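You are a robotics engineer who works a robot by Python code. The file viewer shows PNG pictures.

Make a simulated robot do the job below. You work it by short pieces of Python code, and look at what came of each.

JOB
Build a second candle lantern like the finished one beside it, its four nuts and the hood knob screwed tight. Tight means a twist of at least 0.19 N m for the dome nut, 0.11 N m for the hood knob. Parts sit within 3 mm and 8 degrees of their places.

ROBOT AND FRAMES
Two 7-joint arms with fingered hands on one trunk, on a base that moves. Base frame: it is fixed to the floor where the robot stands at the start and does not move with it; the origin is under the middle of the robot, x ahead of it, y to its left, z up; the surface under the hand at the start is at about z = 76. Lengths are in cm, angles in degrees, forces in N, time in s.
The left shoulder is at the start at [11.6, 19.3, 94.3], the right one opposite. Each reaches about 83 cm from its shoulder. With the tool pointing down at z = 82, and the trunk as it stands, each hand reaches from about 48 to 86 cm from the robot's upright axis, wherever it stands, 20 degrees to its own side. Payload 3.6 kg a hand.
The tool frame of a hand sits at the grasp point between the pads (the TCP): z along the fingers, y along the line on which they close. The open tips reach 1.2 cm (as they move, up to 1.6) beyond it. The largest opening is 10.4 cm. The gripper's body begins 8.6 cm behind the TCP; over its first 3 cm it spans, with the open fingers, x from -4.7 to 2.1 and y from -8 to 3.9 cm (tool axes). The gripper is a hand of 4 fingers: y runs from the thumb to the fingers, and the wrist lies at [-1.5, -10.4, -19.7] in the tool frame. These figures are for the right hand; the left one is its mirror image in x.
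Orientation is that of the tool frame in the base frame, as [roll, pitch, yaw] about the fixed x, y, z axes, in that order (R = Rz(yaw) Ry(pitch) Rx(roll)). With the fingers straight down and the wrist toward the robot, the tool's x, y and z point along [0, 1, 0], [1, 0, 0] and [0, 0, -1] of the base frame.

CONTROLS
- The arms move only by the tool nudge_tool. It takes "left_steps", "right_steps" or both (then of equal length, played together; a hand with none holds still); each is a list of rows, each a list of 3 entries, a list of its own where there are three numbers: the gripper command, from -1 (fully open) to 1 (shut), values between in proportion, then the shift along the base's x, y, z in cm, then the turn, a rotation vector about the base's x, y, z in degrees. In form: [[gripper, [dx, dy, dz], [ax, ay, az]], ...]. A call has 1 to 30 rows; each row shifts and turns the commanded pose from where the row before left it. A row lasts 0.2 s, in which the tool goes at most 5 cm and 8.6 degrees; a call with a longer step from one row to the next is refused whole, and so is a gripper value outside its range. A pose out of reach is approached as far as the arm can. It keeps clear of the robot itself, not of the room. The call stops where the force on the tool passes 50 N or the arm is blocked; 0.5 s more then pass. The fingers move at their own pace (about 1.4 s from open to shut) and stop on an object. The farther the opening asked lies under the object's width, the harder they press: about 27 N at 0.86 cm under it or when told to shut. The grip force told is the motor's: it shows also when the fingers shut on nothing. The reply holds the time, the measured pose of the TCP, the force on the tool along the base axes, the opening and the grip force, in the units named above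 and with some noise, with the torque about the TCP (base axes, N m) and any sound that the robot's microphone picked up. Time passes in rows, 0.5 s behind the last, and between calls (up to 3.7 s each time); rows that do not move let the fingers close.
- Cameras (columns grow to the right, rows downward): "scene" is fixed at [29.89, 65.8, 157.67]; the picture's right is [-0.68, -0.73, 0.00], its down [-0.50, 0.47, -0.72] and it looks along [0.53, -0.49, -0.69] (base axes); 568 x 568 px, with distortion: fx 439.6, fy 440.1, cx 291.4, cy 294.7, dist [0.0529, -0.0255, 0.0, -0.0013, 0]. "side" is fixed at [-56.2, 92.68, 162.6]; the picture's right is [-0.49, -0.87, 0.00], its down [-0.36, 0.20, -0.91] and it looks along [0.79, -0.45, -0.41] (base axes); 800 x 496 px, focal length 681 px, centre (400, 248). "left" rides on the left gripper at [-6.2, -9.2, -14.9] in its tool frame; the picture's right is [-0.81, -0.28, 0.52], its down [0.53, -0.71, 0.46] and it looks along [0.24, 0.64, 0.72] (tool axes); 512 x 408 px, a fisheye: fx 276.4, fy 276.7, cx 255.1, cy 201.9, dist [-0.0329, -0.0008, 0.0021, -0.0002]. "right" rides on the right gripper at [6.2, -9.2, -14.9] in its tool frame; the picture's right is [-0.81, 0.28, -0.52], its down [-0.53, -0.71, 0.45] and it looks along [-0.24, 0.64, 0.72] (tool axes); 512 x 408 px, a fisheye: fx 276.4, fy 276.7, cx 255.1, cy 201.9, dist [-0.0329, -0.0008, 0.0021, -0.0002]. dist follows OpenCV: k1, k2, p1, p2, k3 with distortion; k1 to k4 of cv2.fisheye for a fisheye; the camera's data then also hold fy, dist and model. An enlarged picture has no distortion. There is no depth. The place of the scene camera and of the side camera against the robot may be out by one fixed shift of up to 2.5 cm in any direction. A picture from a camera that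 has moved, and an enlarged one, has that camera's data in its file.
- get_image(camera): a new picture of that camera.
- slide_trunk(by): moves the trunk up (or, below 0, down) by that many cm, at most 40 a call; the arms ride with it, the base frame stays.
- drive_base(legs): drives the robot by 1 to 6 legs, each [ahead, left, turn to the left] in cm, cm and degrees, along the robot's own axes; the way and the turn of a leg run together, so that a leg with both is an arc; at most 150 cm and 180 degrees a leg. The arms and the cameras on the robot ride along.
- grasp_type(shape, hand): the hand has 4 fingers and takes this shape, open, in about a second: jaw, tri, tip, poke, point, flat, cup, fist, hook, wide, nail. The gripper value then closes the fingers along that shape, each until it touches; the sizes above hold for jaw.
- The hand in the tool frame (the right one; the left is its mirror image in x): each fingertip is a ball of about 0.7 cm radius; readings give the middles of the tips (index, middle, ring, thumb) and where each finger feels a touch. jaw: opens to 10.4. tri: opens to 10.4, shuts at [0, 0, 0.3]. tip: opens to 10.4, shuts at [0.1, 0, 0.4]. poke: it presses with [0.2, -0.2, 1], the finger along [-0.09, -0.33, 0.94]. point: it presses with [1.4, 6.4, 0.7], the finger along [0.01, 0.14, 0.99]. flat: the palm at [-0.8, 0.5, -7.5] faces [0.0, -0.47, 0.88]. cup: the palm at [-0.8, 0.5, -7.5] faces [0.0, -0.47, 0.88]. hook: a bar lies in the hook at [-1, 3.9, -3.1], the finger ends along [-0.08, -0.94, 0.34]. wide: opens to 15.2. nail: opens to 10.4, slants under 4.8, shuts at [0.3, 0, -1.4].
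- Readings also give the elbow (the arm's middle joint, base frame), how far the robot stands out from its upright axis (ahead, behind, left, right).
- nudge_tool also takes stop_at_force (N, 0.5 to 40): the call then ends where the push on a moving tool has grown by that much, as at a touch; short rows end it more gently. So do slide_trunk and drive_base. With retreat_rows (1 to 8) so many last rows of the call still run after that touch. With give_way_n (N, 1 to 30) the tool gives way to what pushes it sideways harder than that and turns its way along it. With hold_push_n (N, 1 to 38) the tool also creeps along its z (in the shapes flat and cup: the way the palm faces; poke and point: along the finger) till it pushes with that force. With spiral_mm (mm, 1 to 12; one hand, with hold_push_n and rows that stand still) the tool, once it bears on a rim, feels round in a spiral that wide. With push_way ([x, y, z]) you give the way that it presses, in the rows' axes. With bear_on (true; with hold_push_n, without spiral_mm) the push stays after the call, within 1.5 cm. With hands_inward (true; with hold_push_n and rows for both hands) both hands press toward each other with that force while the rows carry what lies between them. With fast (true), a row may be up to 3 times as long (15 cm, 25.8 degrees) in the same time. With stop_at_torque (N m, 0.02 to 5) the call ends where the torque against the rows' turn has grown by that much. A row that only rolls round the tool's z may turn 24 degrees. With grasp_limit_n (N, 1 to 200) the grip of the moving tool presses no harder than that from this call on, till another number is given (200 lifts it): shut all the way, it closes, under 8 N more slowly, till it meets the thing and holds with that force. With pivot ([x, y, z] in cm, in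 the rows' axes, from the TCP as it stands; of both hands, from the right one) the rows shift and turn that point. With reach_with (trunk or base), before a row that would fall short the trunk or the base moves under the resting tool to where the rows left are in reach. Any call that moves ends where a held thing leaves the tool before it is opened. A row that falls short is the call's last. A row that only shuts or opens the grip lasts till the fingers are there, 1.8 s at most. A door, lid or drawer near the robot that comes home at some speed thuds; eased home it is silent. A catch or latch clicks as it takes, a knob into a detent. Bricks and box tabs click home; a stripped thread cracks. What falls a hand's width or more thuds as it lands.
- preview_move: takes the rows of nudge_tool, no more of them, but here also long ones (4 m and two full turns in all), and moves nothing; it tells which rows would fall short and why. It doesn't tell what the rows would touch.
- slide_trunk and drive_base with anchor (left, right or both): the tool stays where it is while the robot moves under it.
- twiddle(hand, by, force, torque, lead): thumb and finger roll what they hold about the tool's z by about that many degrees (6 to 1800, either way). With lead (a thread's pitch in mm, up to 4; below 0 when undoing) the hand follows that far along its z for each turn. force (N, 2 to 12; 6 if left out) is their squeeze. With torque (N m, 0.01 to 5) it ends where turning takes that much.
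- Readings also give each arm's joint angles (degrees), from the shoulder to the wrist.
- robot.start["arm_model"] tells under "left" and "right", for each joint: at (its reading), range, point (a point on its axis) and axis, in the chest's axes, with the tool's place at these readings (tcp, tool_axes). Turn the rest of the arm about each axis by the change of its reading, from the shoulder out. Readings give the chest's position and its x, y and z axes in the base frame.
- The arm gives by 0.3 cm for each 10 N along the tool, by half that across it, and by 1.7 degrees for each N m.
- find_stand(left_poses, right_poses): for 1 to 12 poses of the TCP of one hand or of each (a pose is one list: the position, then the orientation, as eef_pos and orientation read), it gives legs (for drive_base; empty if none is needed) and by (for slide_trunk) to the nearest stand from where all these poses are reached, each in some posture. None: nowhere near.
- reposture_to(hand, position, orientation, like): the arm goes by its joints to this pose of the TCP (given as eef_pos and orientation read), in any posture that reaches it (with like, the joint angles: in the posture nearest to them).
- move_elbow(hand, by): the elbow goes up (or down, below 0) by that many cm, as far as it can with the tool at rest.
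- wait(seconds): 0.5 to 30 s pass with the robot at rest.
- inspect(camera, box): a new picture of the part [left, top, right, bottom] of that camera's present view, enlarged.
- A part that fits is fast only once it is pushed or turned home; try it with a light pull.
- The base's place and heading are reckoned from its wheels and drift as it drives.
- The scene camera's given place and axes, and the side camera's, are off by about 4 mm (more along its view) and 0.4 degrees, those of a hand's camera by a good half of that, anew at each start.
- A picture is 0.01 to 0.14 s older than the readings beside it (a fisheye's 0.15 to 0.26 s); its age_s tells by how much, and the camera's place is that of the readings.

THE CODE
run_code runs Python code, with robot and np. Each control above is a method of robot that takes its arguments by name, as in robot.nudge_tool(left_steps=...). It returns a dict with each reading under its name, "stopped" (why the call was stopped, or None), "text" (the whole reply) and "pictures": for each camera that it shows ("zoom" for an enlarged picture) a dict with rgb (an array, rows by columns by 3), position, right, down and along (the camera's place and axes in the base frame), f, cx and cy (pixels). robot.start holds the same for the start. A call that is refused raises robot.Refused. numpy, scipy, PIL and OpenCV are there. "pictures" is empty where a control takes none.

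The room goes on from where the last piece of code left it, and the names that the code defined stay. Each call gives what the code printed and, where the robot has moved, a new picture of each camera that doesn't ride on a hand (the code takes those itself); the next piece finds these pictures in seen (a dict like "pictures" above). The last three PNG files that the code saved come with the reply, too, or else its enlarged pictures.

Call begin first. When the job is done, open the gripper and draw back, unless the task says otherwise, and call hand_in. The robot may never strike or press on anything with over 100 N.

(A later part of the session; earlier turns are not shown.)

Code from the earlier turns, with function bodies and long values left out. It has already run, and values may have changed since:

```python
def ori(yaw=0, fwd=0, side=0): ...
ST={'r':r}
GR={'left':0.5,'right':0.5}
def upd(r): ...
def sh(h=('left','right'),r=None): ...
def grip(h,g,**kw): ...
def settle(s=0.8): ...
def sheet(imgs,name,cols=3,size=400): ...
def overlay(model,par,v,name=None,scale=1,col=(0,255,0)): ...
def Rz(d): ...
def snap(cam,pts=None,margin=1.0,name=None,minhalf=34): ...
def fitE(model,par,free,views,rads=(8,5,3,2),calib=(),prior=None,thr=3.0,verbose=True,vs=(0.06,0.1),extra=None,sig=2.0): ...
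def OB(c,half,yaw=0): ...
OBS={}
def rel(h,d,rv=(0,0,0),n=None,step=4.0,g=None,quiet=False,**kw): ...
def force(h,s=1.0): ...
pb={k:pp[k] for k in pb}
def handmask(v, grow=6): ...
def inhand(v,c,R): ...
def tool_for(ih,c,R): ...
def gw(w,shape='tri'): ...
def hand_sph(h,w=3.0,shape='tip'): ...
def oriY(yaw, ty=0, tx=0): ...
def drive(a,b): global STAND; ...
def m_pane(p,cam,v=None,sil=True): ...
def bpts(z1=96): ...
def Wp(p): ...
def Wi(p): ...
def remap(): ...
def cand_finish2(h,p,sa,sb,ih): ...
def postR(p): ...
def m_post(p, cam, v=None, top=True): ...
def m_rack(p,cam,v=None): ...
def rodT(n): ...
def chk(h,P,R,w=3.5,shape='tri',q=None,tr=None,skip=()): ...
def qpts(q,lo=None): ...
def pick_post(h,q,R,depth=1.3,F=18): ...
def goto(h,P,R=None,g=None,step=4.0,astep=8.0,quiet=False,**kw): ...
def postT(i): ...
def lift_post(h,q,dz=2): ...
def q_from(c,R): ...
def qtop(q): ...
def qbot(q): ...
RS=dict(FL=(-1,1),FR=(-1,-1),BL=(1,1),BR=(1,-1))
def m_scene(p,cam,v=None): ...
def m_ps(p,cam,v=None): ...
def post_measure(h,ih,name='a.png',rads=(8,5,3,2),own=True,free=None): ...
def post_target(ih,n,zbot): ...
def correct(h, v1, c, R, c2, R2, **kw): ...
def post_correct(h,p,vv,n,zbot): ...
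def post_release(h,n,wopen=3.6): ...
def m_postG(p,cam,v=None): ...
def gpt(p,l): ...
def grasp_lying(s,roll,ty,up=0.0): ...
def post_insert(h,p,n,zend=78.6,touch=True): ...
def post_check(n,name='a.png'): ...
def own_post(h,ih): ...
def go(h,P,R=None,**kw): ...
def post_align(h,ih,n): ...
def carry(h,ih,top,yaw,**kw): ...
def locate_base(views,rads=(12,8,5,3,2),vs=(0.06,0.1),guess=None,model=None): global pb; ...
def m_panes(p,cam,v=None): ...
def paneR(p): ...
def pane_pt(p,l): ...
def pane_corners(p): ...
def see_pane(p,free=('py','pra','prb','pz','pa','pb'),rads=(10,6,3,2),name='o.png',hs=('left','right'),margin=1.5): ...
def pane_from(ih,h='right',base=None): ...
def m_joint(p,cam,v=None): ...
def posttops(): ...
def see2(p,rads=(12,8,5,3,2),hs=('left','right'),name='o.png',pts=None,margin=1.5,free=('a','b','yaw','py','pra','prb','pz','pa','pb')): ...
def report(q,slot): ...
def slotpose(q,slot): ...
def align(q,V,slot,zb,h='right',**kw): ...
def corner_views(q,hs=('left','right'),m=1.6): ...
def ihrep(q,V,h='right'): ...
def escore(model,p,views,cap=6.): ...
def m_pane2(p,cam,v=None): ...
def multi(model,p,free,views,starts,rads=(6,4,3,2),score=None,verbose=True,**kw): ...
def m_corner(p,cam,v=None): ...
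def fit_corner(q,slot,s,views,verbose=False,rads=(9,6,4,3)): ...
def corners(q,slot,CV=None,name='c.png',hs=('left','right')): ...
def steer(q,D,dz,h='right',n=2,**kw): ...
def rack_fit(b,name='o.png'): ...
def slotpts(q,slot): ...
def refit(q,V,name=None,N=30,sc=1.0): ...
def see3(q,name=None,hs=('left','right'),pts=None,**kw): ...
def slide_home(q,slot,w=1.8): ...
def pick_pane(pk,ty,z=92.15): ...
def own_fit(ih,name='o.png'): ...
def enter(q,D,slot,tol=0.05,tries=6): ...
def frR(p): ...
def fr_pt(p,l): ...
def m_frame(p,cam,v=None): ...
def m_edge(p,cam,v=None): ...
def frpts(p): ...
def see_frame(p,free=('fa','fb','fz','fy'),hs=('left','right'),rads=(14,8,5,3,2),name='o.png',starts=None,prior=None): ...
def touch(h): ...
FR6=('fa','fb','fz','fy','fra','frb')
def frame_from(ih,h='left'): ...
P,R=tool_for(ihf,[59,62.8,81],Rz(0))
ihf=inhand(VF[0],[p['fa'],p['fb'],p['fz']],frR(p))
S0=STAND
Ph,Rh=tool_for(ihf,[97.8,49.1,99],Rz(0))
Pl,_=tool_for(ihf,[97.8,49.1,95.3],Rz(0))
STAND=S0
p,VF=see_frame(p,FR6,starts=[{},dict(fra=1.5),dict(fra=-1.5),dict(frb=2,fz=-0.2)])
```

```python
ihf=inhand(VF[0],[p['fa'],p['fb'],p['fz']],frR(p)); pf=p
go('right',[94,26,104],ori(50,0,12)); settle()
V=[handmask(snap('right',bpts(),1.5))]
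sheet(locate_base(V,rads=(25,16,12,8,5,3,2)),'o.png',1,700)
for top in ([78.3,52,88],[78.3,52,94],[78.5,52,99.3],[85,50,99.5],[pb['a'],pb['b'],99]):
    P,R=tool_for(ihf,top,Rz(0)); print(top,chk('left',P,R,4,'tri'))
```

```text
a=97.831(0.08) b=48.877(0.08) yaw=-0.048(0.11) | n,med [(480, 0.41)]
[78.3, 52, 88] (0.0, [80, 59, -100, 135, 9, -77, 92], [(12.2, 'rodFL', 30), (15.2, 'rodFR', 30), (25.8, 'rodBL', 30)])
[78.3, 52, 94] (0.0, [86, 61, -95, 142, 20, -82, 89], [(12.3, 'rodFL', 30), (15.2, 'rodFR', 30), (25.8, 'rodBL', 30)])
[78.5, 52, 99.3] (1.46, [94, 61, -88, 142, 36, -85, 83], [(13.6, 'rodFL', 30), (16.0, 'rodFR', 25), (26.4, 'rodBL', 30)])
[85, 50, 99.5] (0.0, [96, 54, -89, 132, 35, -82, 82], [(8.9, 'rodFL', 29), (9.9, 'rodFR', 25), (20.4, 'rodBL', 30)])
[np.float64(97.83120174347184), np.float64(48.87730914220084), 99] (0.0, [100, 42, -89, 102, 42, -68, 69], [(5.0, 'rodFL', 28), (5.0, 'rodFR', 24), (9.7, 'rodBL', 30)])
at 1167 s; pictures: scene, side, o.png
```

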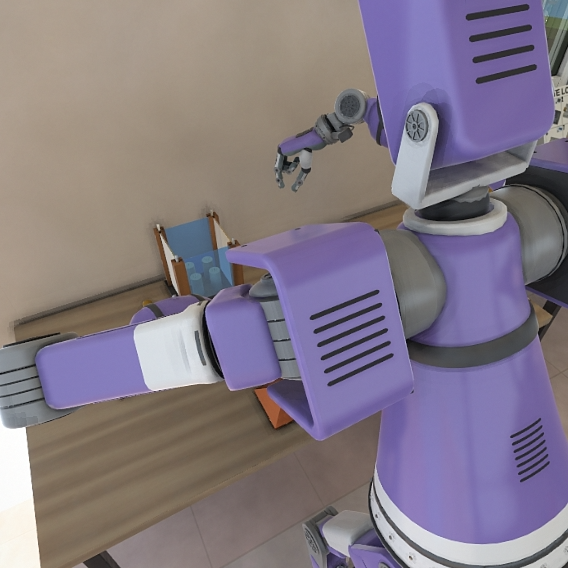

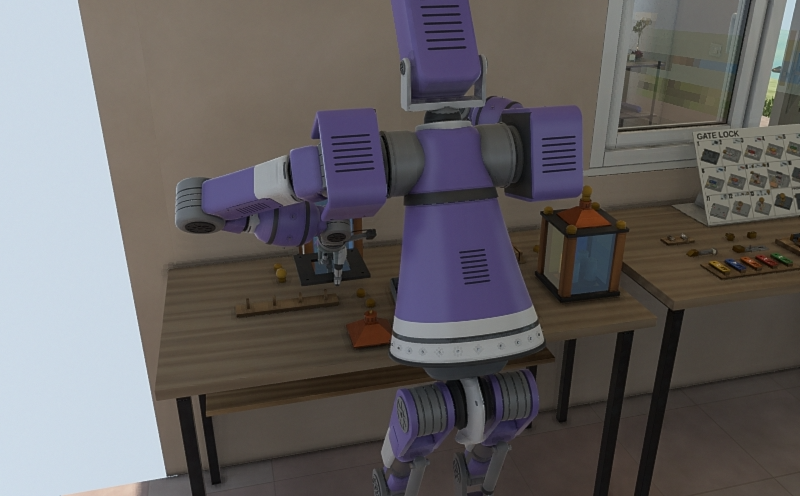

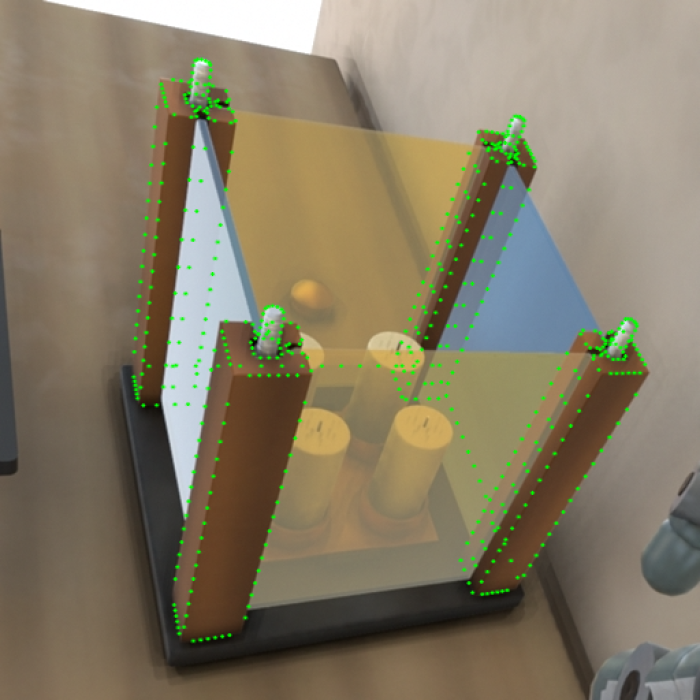

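```python
drive(28.5,36); sh('left')
go('right',[94,26,104],ori(50,0,12)); settle()
V=[handmask(snap('right',bpts(),1.5))]; locate_base(V,rads=(25,16,12,8,5,3,2))
for top in ([77.5,52,88],[77.8,52,99.3],[85,50,99.5],[pb['a'],pb['b'],99]):
    P,R=tool_for(ihf,top,Rz(0)); c=chk('left',P,R,4,'tri'); print(top,c); assert c[0]<0.1
    carry('left',ihf,top,0,step=0.8,astep=2)
settle(1.5); sh('left'); print(touch('left'))
def m_posts(p,cam,v=None):
    # posts only where the frame does not hide them
    L=m_scene(p,cam,v); R=frR(p); c=np.array([p['fa'],p['fb'],p['fz']]); out=[]; lc=(cam-c)@R
    for P,T,vis in L:
        l=(P-c)@R; hid=np.zeros(len(P),bool)
        for zz in (0,-p['ft']):
            t=(zz-l[:,2])/(lc[2]-l[:,2]); x=l+t[:,None]*(lc-l); m=np.abs(x[:,:2]).max(1)
            hid|=(t>0)&(t<1)&(m<p['fo']+0.15)&(m>p['fi']-0.15)
        out.append((P,T,vis&~hid))
    return out
def m_fj(p,cam,v=None): return m_posts(p,cam,v)+m_frame(p,cam,v)
def see_fj(p,name='o.png',hs=('left','right'),starts=None):
    pts=np.vstack([frpts(p),posttops()-[0,0,6]]); V=[handmask(snap(h,pts,1.0)) for h in hs]
    q=dict(pb); q.update(p); q.update({k:pb[k] for k in('a','b','yaw')})
    q=multi(m_frame,q,FR6,V,starts or [{},dict(fra=1),dict(fra=-1),dict(frb=1,fz=-0.1),dict(fy=1),dict(fy=-1)],rads=(12,8,5,3,2),thr=1.5,verbose=False)
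    q=fitE(m_fj,q,['a','b','yaw']+list(FR6),V,rads=(6,4,3,2),thr=1.5,prior=dict(a=0.15,b=0.15,yaw=0.2))
    if name: sheet([overlay(m_fj,q,x,scale=2) for x in V],name,2,800)
    for n,(sa,sb) in RS.items():
        s=np.array([q['a'],q['b'],96.14])+Rz(q['yaw'])@np.array([sa*6.8,sb*6.8,0]); print('  ',n,fr_pt(q,[sa*6.8,sb*6.8,-0.8])[0]-s,end='')
    print(); return q,V
p=frame_from(ihf); p,VF=see_fj(p)
```

```text
drive None [28.69 35.7  -0.7 ]
left t=1169 stop None T [65.14 52.09 87.34] rv [ 0.8 -4.5 -0.8] F [ 0.3 -0.1 -3.6] M [ 0.02  0.28 -0.01] w 3.04 f 25.8 j [  77   61 -102  138    6  -76   94]
a=97.925(0.08) b=48.935(0.08) yaw=-0.136(0.11) | n,med [(483, 0.4)]
[77.5, 52, 88] (0.01, [82, 58, -98, 129, 13, -72, 90], [(13.1, 'rodFL', 30), (15.9, 'rodFR', 30), (26.7, 'rodBL', 30)])
[77.8, 52, 99.3] (0.01, [94, 62, -89, 139, 34, -81, 82], [(14.3, 'rodFL', 30), (16.7, 'rodFR', 25), (27.1, 'rodBL', 30)])
[85, 50, 99.5] (0.0, [97, 52, -88, 124, 38, -77, 77], [(9.0, 'rodFL', 29), (9.9, 'rodFR', 25), (20.5, 'rodBL', 30)])
[np.float64(97.92520686768002), np.float64(48.93546273720865), 99] (0.0, [100, 38, -88, 90, 44, -64, 63], [(5.0, 'rodFL', 28), (5.0, 'rodFR', 24), (9.7, 'rodBL', 30)])
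left t=1184 stop None T [91.39 48.9  98.97] rv [ 1.3 -5.4 -0.4] F [ 0.7  0.4 -5. ] M [-0.03  0.32  0.01] w 2.98 f 26.0 j [ 99  38 -87  91  43 -64  63]
[[-0.93, 2.04, 0.49], [0.79, 1.97, 0.37], None, [0.09, -2.0, 0.38]]
a=97.891(0.05) b=48.875(0.05) yaw=-0.097(0.08) fa=98.054(0.05) fb=48.855(0.05) fz=98.777(0.02) fy=-1.792(0.11) fra=-1.133(0.10) frb=1.708(0.10) | n,med [(283, 0.14), (530, 0.43)]
   FL [0.34 0.16 1.91]   FR [-0.05  0.17  2.17]   BL [ 0.33 -0.24  1.5 ]   BR [-0.07 -0.23  1.77]
at 1184 s; pictures: scene, side, o.png
```

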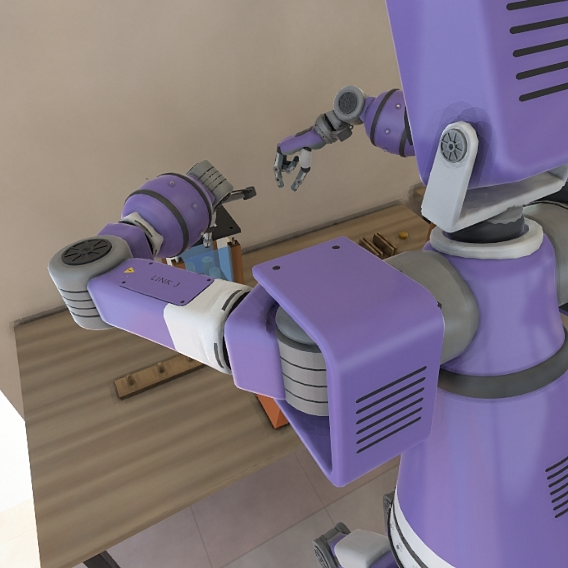

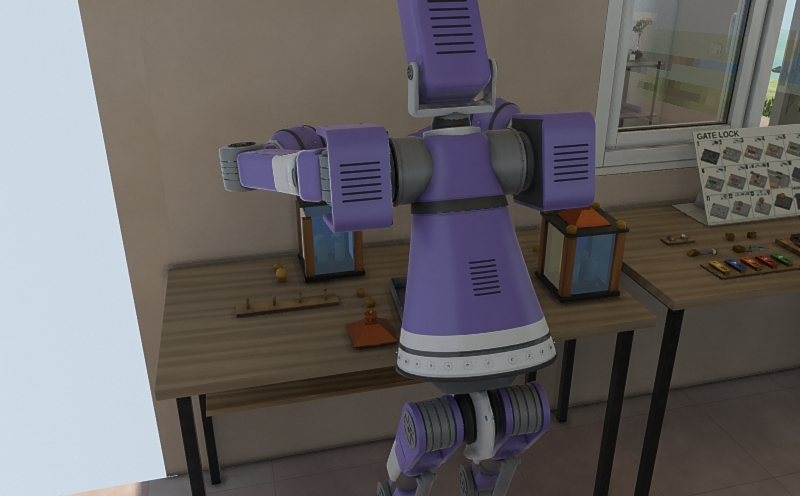

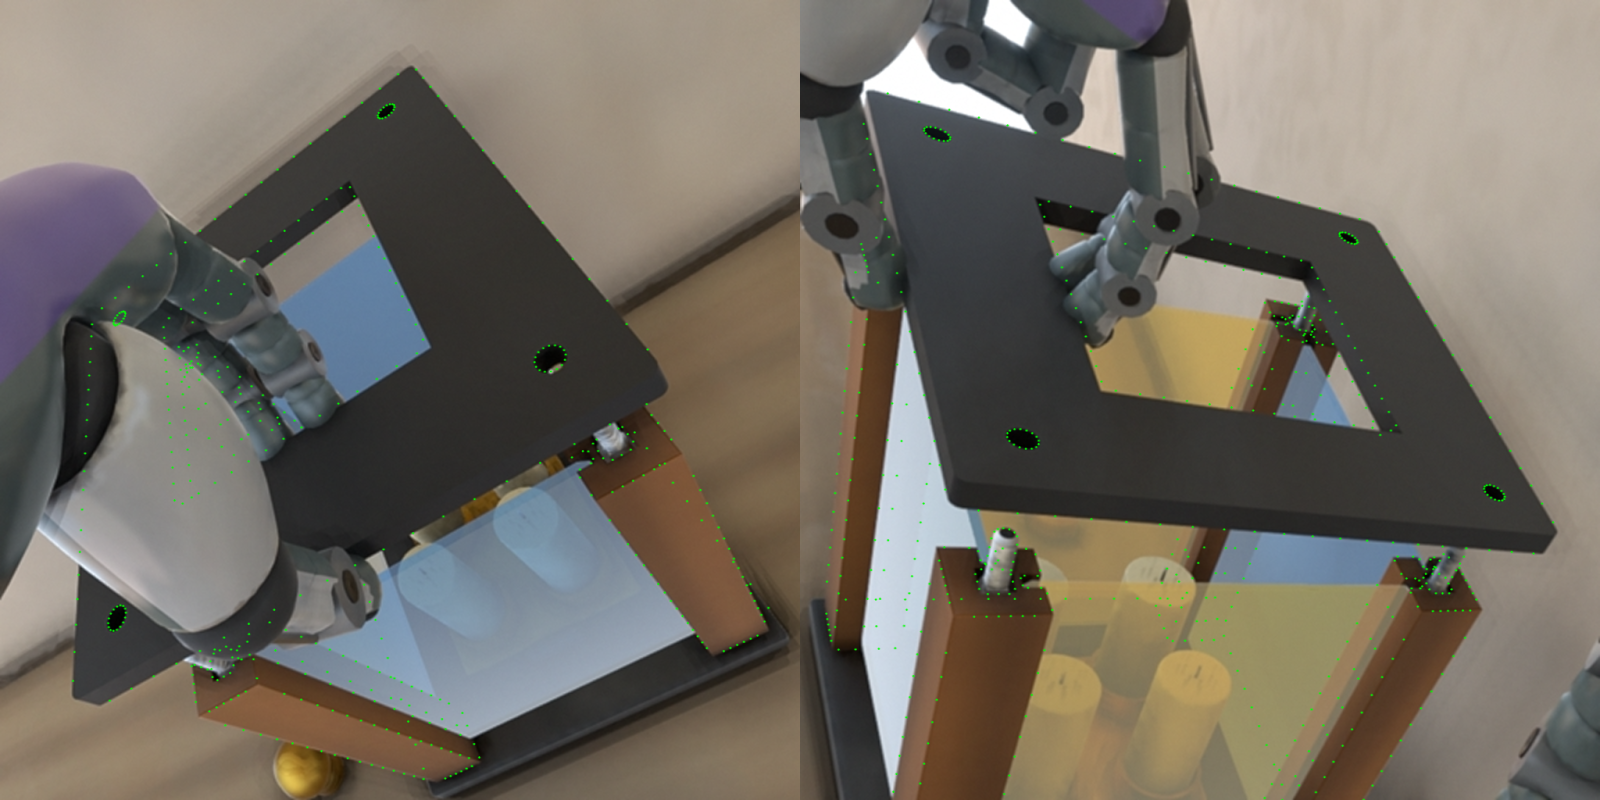

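```python
def falign(p,V,gap,**kw):
    top=np.array([p['a'],p['b'],96.14+0.8+gap])
    r=correct('left',V[0],[p['fa'],p['fb'],p['fz']],frR(p),top,Rz(p['yaw']),**kw); settle(1.0)
    return dict(p,fa=top[0],fb=top[1],fz=top[2],fy=p['yaw'],fra=0,frb=0)
p=falign(p,VF,1.0); p,VF=see_fj(p,name=None); print(touch('left'))
p=falign(p,VF,0.3); p,VF=see_fj(p); print(touch('left'))
```

```text
correct [-0.17 -0.18 -1.03] [ 1.1  -1.73  1.7 ]
a=97.891(0.05) b=48.899(0.05) yaw=-0.112(0.08) fa=97.877(0.05) fb=48.970(0.05) fz=97.969(0.03) fy=2.034(0.11) fra=-1.242(0.11) frb=-0.052(0.10) | n,med [(256, 0.16), (473, 0.4)]
   FL [-0.26 -0.21  0.88]   FR [ 0.25 -0.2   1.17]   BL [-0.27  0.3   0.89]   BR [0.24 0.31 1.18]
[[-0.91, 2.01, 0.38], [0.79, 2.01, 0.27], None, [-0.04, -2.13, 0.37]]
correct [ 0.01  0.17 -0.72] [ 1.24  0.07 -2.15]
a=97.870(0.05) b=48.905(0.05) yaw=-0.111(0.08) fa=97.858(0.05) fb=48.863(0.05) fz=97.237(0.03) fy=-0.490(0.11) fra=0.591(0.11) frb=0.120(0.11) | n,med [(237, 0.15), (413, 0.4)]
   FL [0.03 0.01 0.38]   FR [-0.06  0.01  0.24]   BL [ 0.03 -0.08  0.35]   BR [-0.06 -0.08  0.21]
[[-0.9, 2.14, 0.39], [0.71, 1.97, 0.38], None, [-0.04, -2.14, 0.49]]
at 1188 s; pictures: scene, side, o.png
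```

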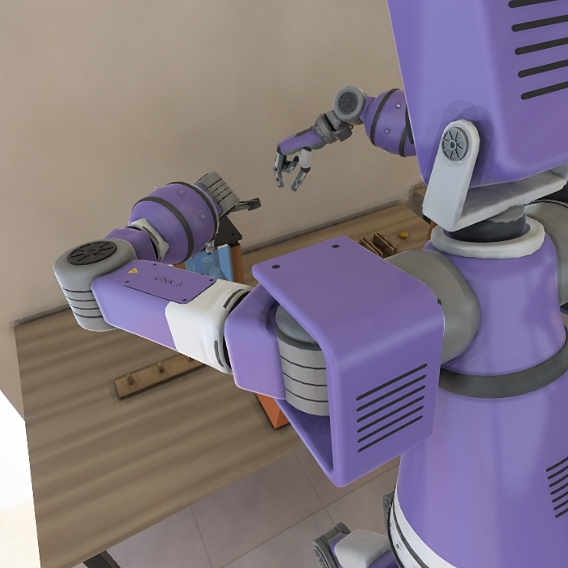

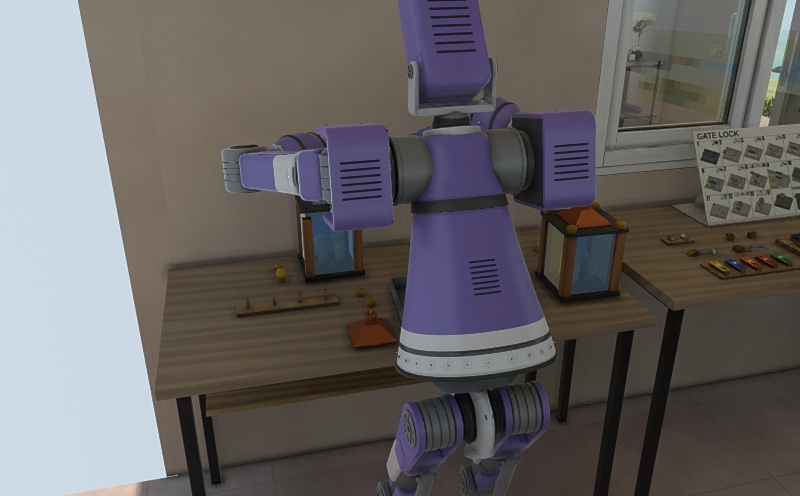

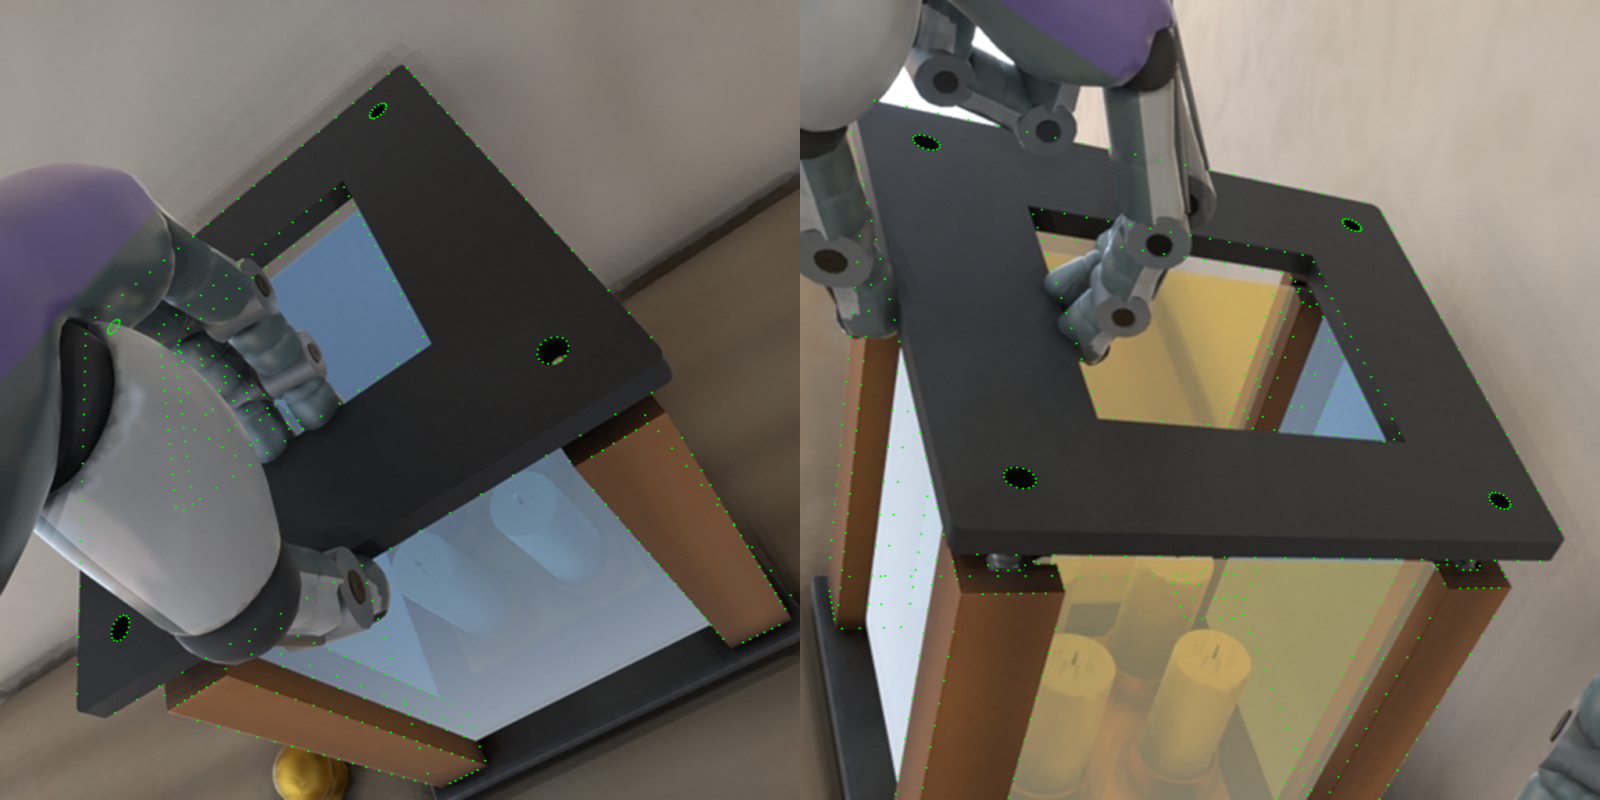

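```python
for i in range(2):
    settle(1.3); p,VF=see_fj(p,name=None,starts=[{}])
```

```text
a=97.868(0.05) b=48.902(0.05) yaw=-0.106(0.08) fa=97.858(0.05) fb=48.865(0.05) fz=97.239(0.03) fy=-0.500(0.11) fra=0.577(0.11) frb=0.123(0.11) | n,med [(239, 0.13), (418, 0.41)]
   FL [0.04 0.02 0.38]   FR [-0.06  0.02  0.24]   BL [ 0.03 -0.08  0.35]   BR [-0.06 -0.07  0.22]
a=97.869(0.05) b=48.901(0.05) yaw=-0.112(0.08) fa=97.868(0.05) fb=48.919(0.05) fz=97.216(0.03) fy=-0.148(0.11) fra=1.381(0.11) frb=0.355(0.11) | n,med [(243, 0.17), (413, 0.43)]
   FL [-0.    0.04  0.48]   FR [-0.01  0.04  0.15]   BL [-0.    0.03  0.4 ]   BR [-0.01  0.04  0.07]
at 1190 s; pictures: scene, side, 1894_zoom.png, 1897_zoom.png, 1899_zoom.png
```

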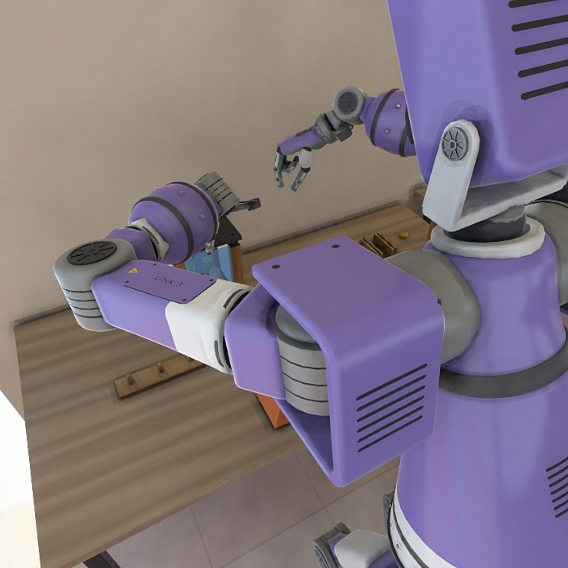

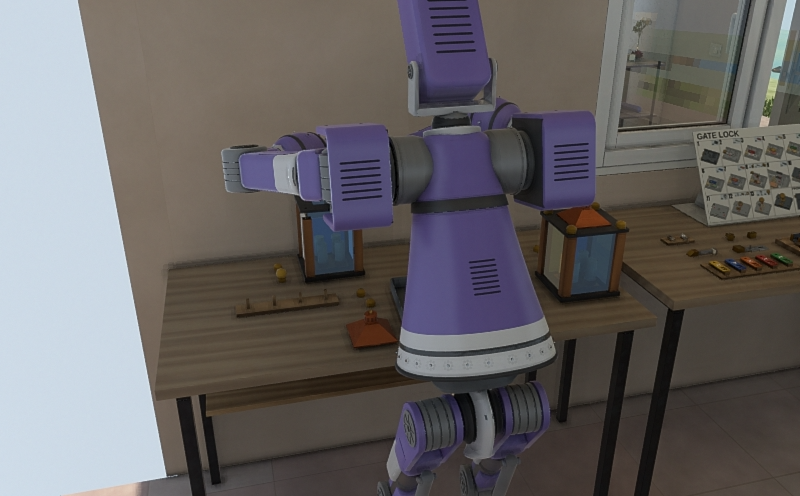

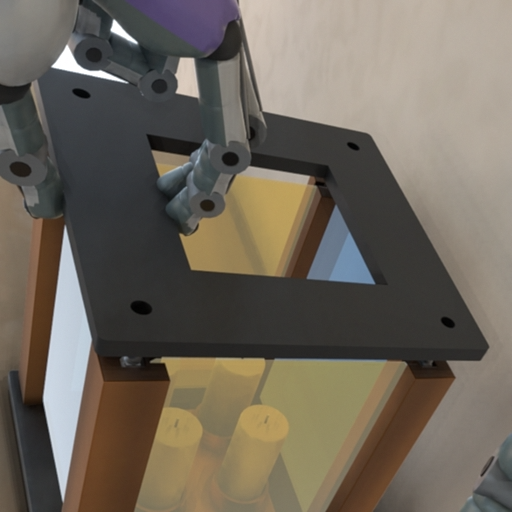

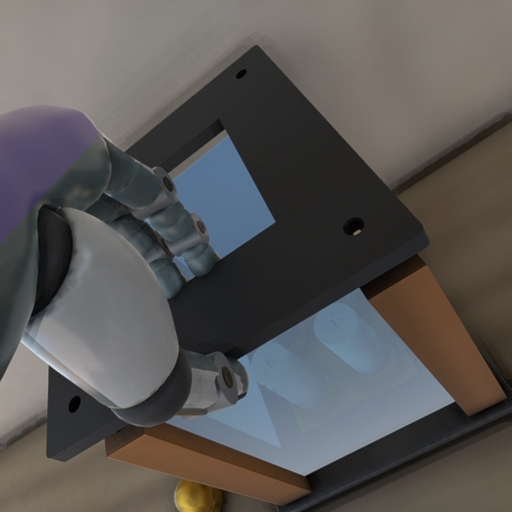

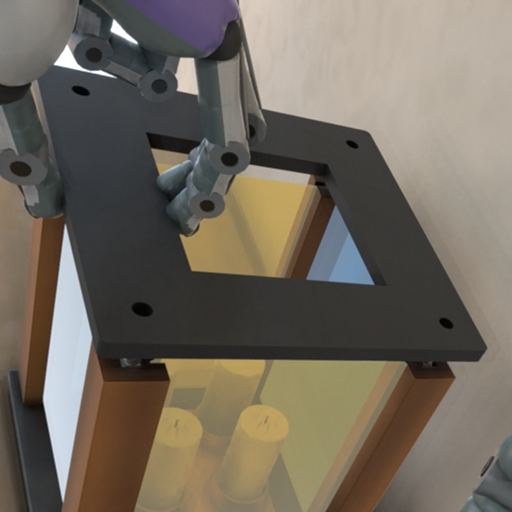

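```python
r=rel('left',[0,0,-1.2],[-0.8,0,0],n=10,stop_at_force=3.5); print(force('left'))
p['fz']-=1.2; p['fra']-=0.8
p,VF=see_fj(p,starts=[dict(fz=z,frb=y,fra=x) for z,y in((0,0),(0.4,-3),(0.8,-3),(0.9,0)) for x in(-1,0,1)])
```

```text
left t=1193 stop None T [91.34 48.96 96.01] rv [ 2.9 -6.7 -0.7] F [ 1.1 -0.3 -4.6] M [0.01 0.25 0.08] w 2.97 f 26.1 j [ 96  37 -89  90  38 -62  66]
(array([ 0.05, -0.19, -4.4 ]), array([-0.02,  0.26,  0.05]))
a=97.913(0.05) b=48.931(0.05) yaw=-0.128(0.09) fa=97.927(0.05) fb=48.955(0.05) fz=95.975(0.03) fy=-0.553(0.12) fra=1.306(0.13) frb=0.810(0.13) | n,med [(237, 0.23), (377, 0.56)]
   FL [ 0.06  0.09 -0.71]   FR [-0.05  0.09 -1.02]   BL [ 0.05 -0.01 -0.91]   BR [-0.05 -0.   -1.22]
at 1194 s; pictures: scene, side, o.png
```

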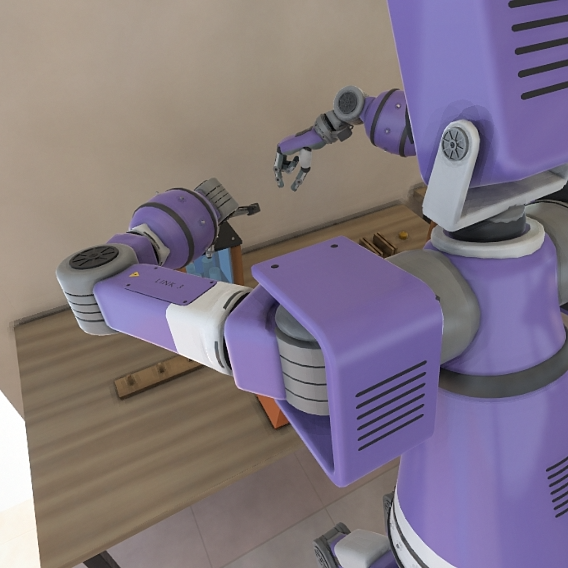

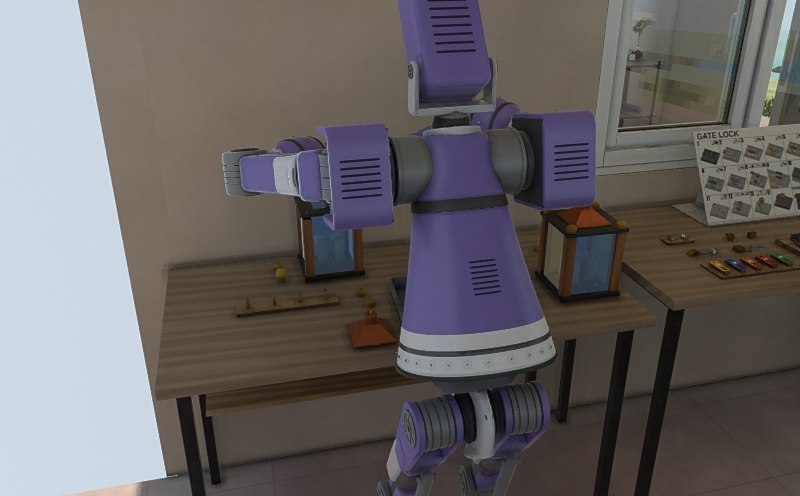

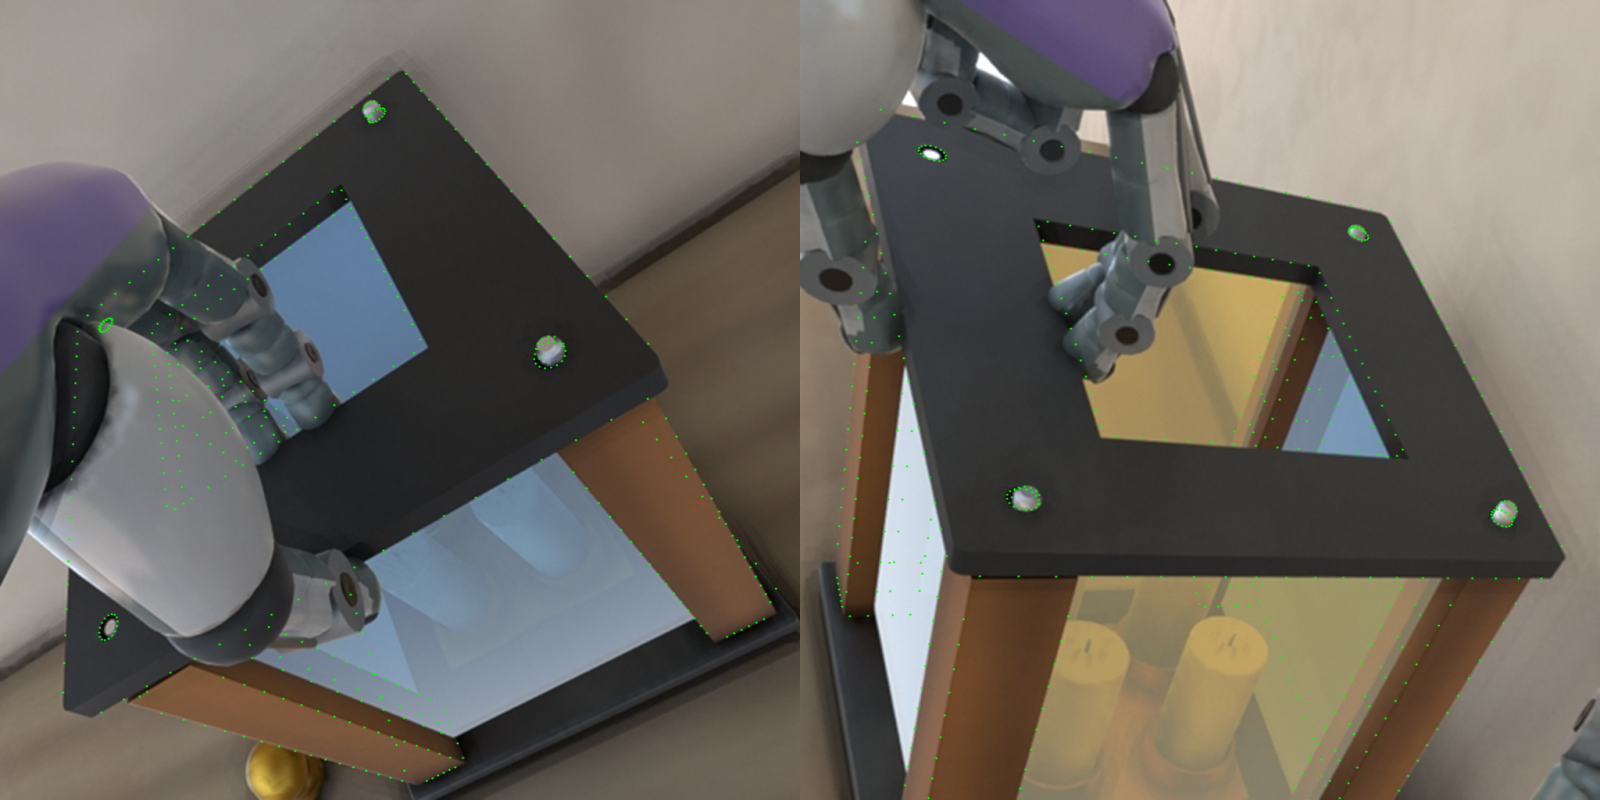

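```python
r=rel('left',[0,0,-1.1],[-0.6,0,0],n=11,stop_at_force=5); print(force('left'))
grip('left',gw(5.3)); settle(0.5); sh('left')
rel('left',[0,0,7],step=1.5)
p=dict(p,fz=95.3,fra=0,frb=0,fy=p['yaw'])
p,VF=see_fj(p)
```

```text
left t=1196 stop stopped in row 11 (left hand): the force on the tool changed by as much as was asked; the commanded pose now lies on the row's line, as far along as the tool got T [91.2  48.89 95.22] rv [ 2.5 -7.1 -0.7] F [ 1.1 -0.3 -0.8] M [ 0.    0.2  -0.03] w 2.99 f 25.6 j [ 95  37 -89  90  37 -61  67]
(array([ 1.24,  0.01, -3.  ]), array([-0.02,  0.22, -0.03]))
left t=1199 stop None T [91.2  48.88 95.21] rv [ 2.2 -7.  -0.5] F [-0.   0.1 -0.9] M [ 0.01 -0.02 -0.02] w 5.61 f 0.1 j [ 95  37 -89  90  37 -61  66]
left t=1201 stop None T [ 91.25  48.98 102.39] rv [ 2.2 -7.  -0.5] F [-0.1 -0.2  0.3] M [ 0.   -0.01  0.01] w 5.61 f 0.2 j [101  39 -85  93  44 -68  62]
a=97.863(0.05) b=48.935(0.05) yaw=-0.047(0.08) fa=97.870(0.05) fb=48.939(0.05) fz=95.461(0.04) fy=-0.676(0.12) fra=-0.013(0.13) frb=0.005(0.14) | n,med [(323, 0.43), (391, 0.58)]
   FL [ 0.08  0.08 -1.48]   FR [-0.07  0.08 -1.48]   BL [ 0.08 -0.07 -1.48]   BR [-0.07 -0.07 -1.48]
at 1201 s; pictures: scene, side, o.png
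```

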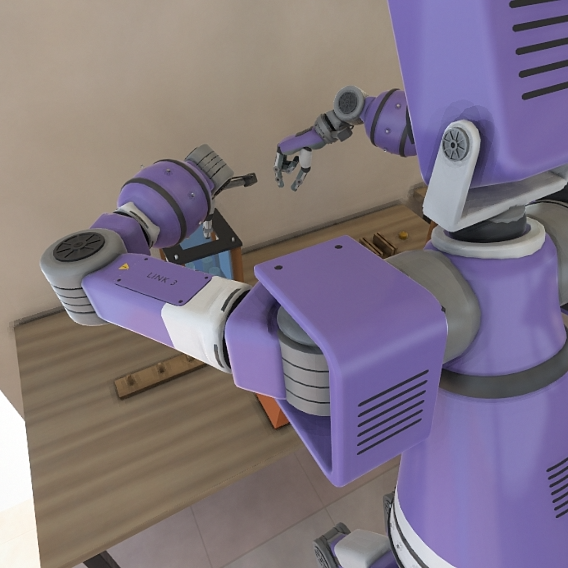

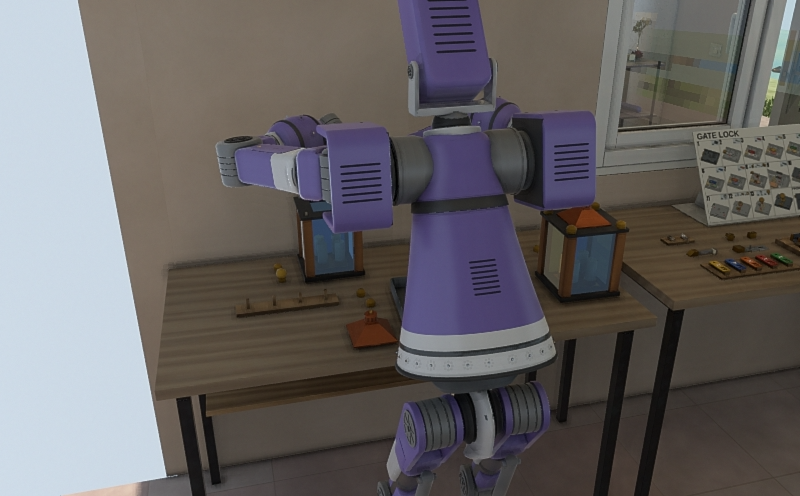

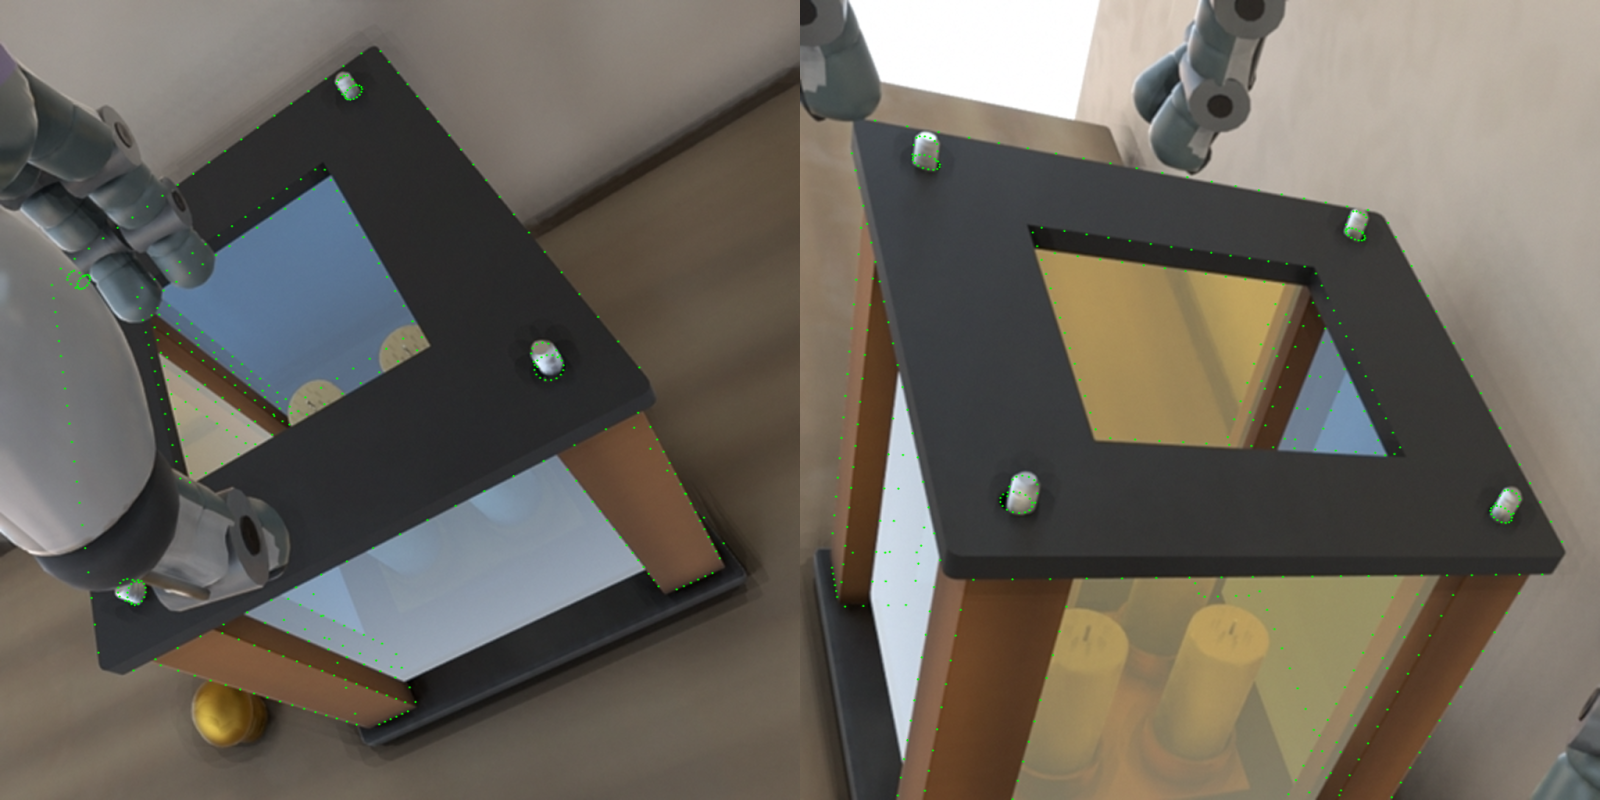

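```python
p2=fitE(m_fj,p,['a','b','yaw','fa','fb','fz','fy','ft','zt'],VF,rads=(4,3,2),thr=1.5)
pb.update(a=p['a'],b=p['b'],yaw=p['yaw']); pf=dict(p)
OBS['top']=OB([pb['a'],pb['b'],85.7],[8.5,8.5,9.75],pb['yaw']); print(OBS.keys())
go('left',[84,56,104],ori(-10))
upd(robot.grasp_type(shape='tip',hand='left')); GR['left']=-1
for h,P,R in[('left',[77,57,88],ori(-45,0,-10)),('right',[78,31,88],ori(45,0,10))]: print(chk(h,P,R,3.8,'tip'))
```

```text
a=97.837(0.05) b=48.912(0.05) yaw=-0.034(0.09) fa=97.829(0.05) fb=48.915(0.05) fz=95.522(0.05) fy=-0.658(0.11) ft=0.720(0.02) zt=96.344(0.05) | n,med [(328, 0.37), (414, 0.48)]
dict_keys(['rodFL', 'rodFR', 'rodBL', 'rodBR', 'wall', 'panes', 'model', 'modeltop', 'modelhood', 'top'])
(0.01, [83, 66, -90, 98, 101, -27, -26], [(7.3, 'top', 12), (7.9, 'rodFL', 12), (14.5, 'rodFR', 26)])
(0.0, [80, 43, -84, 100, 59, -35, 19], [(10.4, 'modeltop', 39), (10.4, 'top', 26), (11.2, 'model', 37)])
at 1203 s; pictures: scene, side
```

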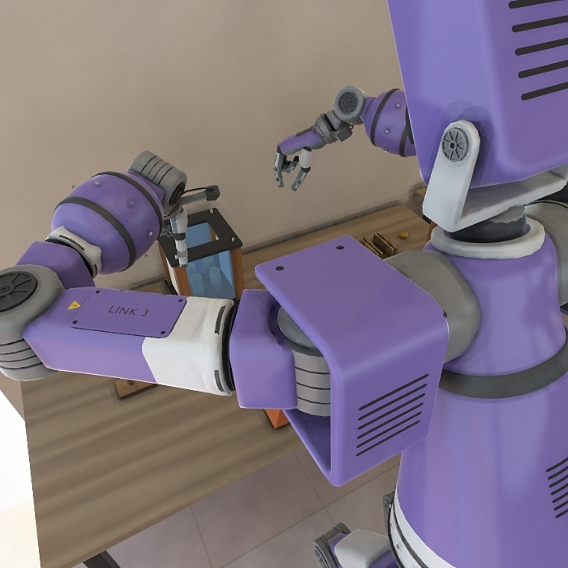

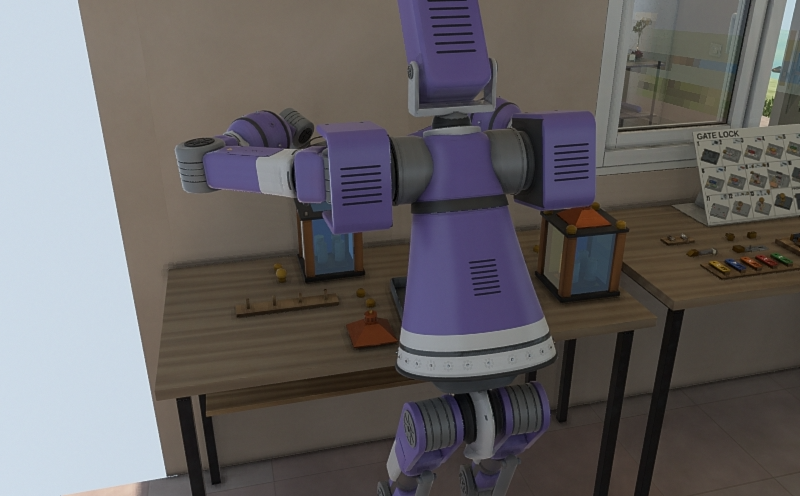

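```python
go('left',[76,60,102],ori(-35,0,-5)); go('left',[77,57,88],ori(-45,0,-10))
go('right',[82,28,102],ori(45,0,10)); go('right',[78,31,88],ori(45,0,10)); settle()
N1=[79.25,44.1,76.8]; N2=[72.9,42.75,76.8]
VN=[[snap(h,[n],2.0) for h in('left','right')] for n in(N1,N2)]
sheet([x['rgb'] for c in VN for x in c],'o.png',2,600)
```

```text
at 1209 s; pictures: scene, side, o.png
```

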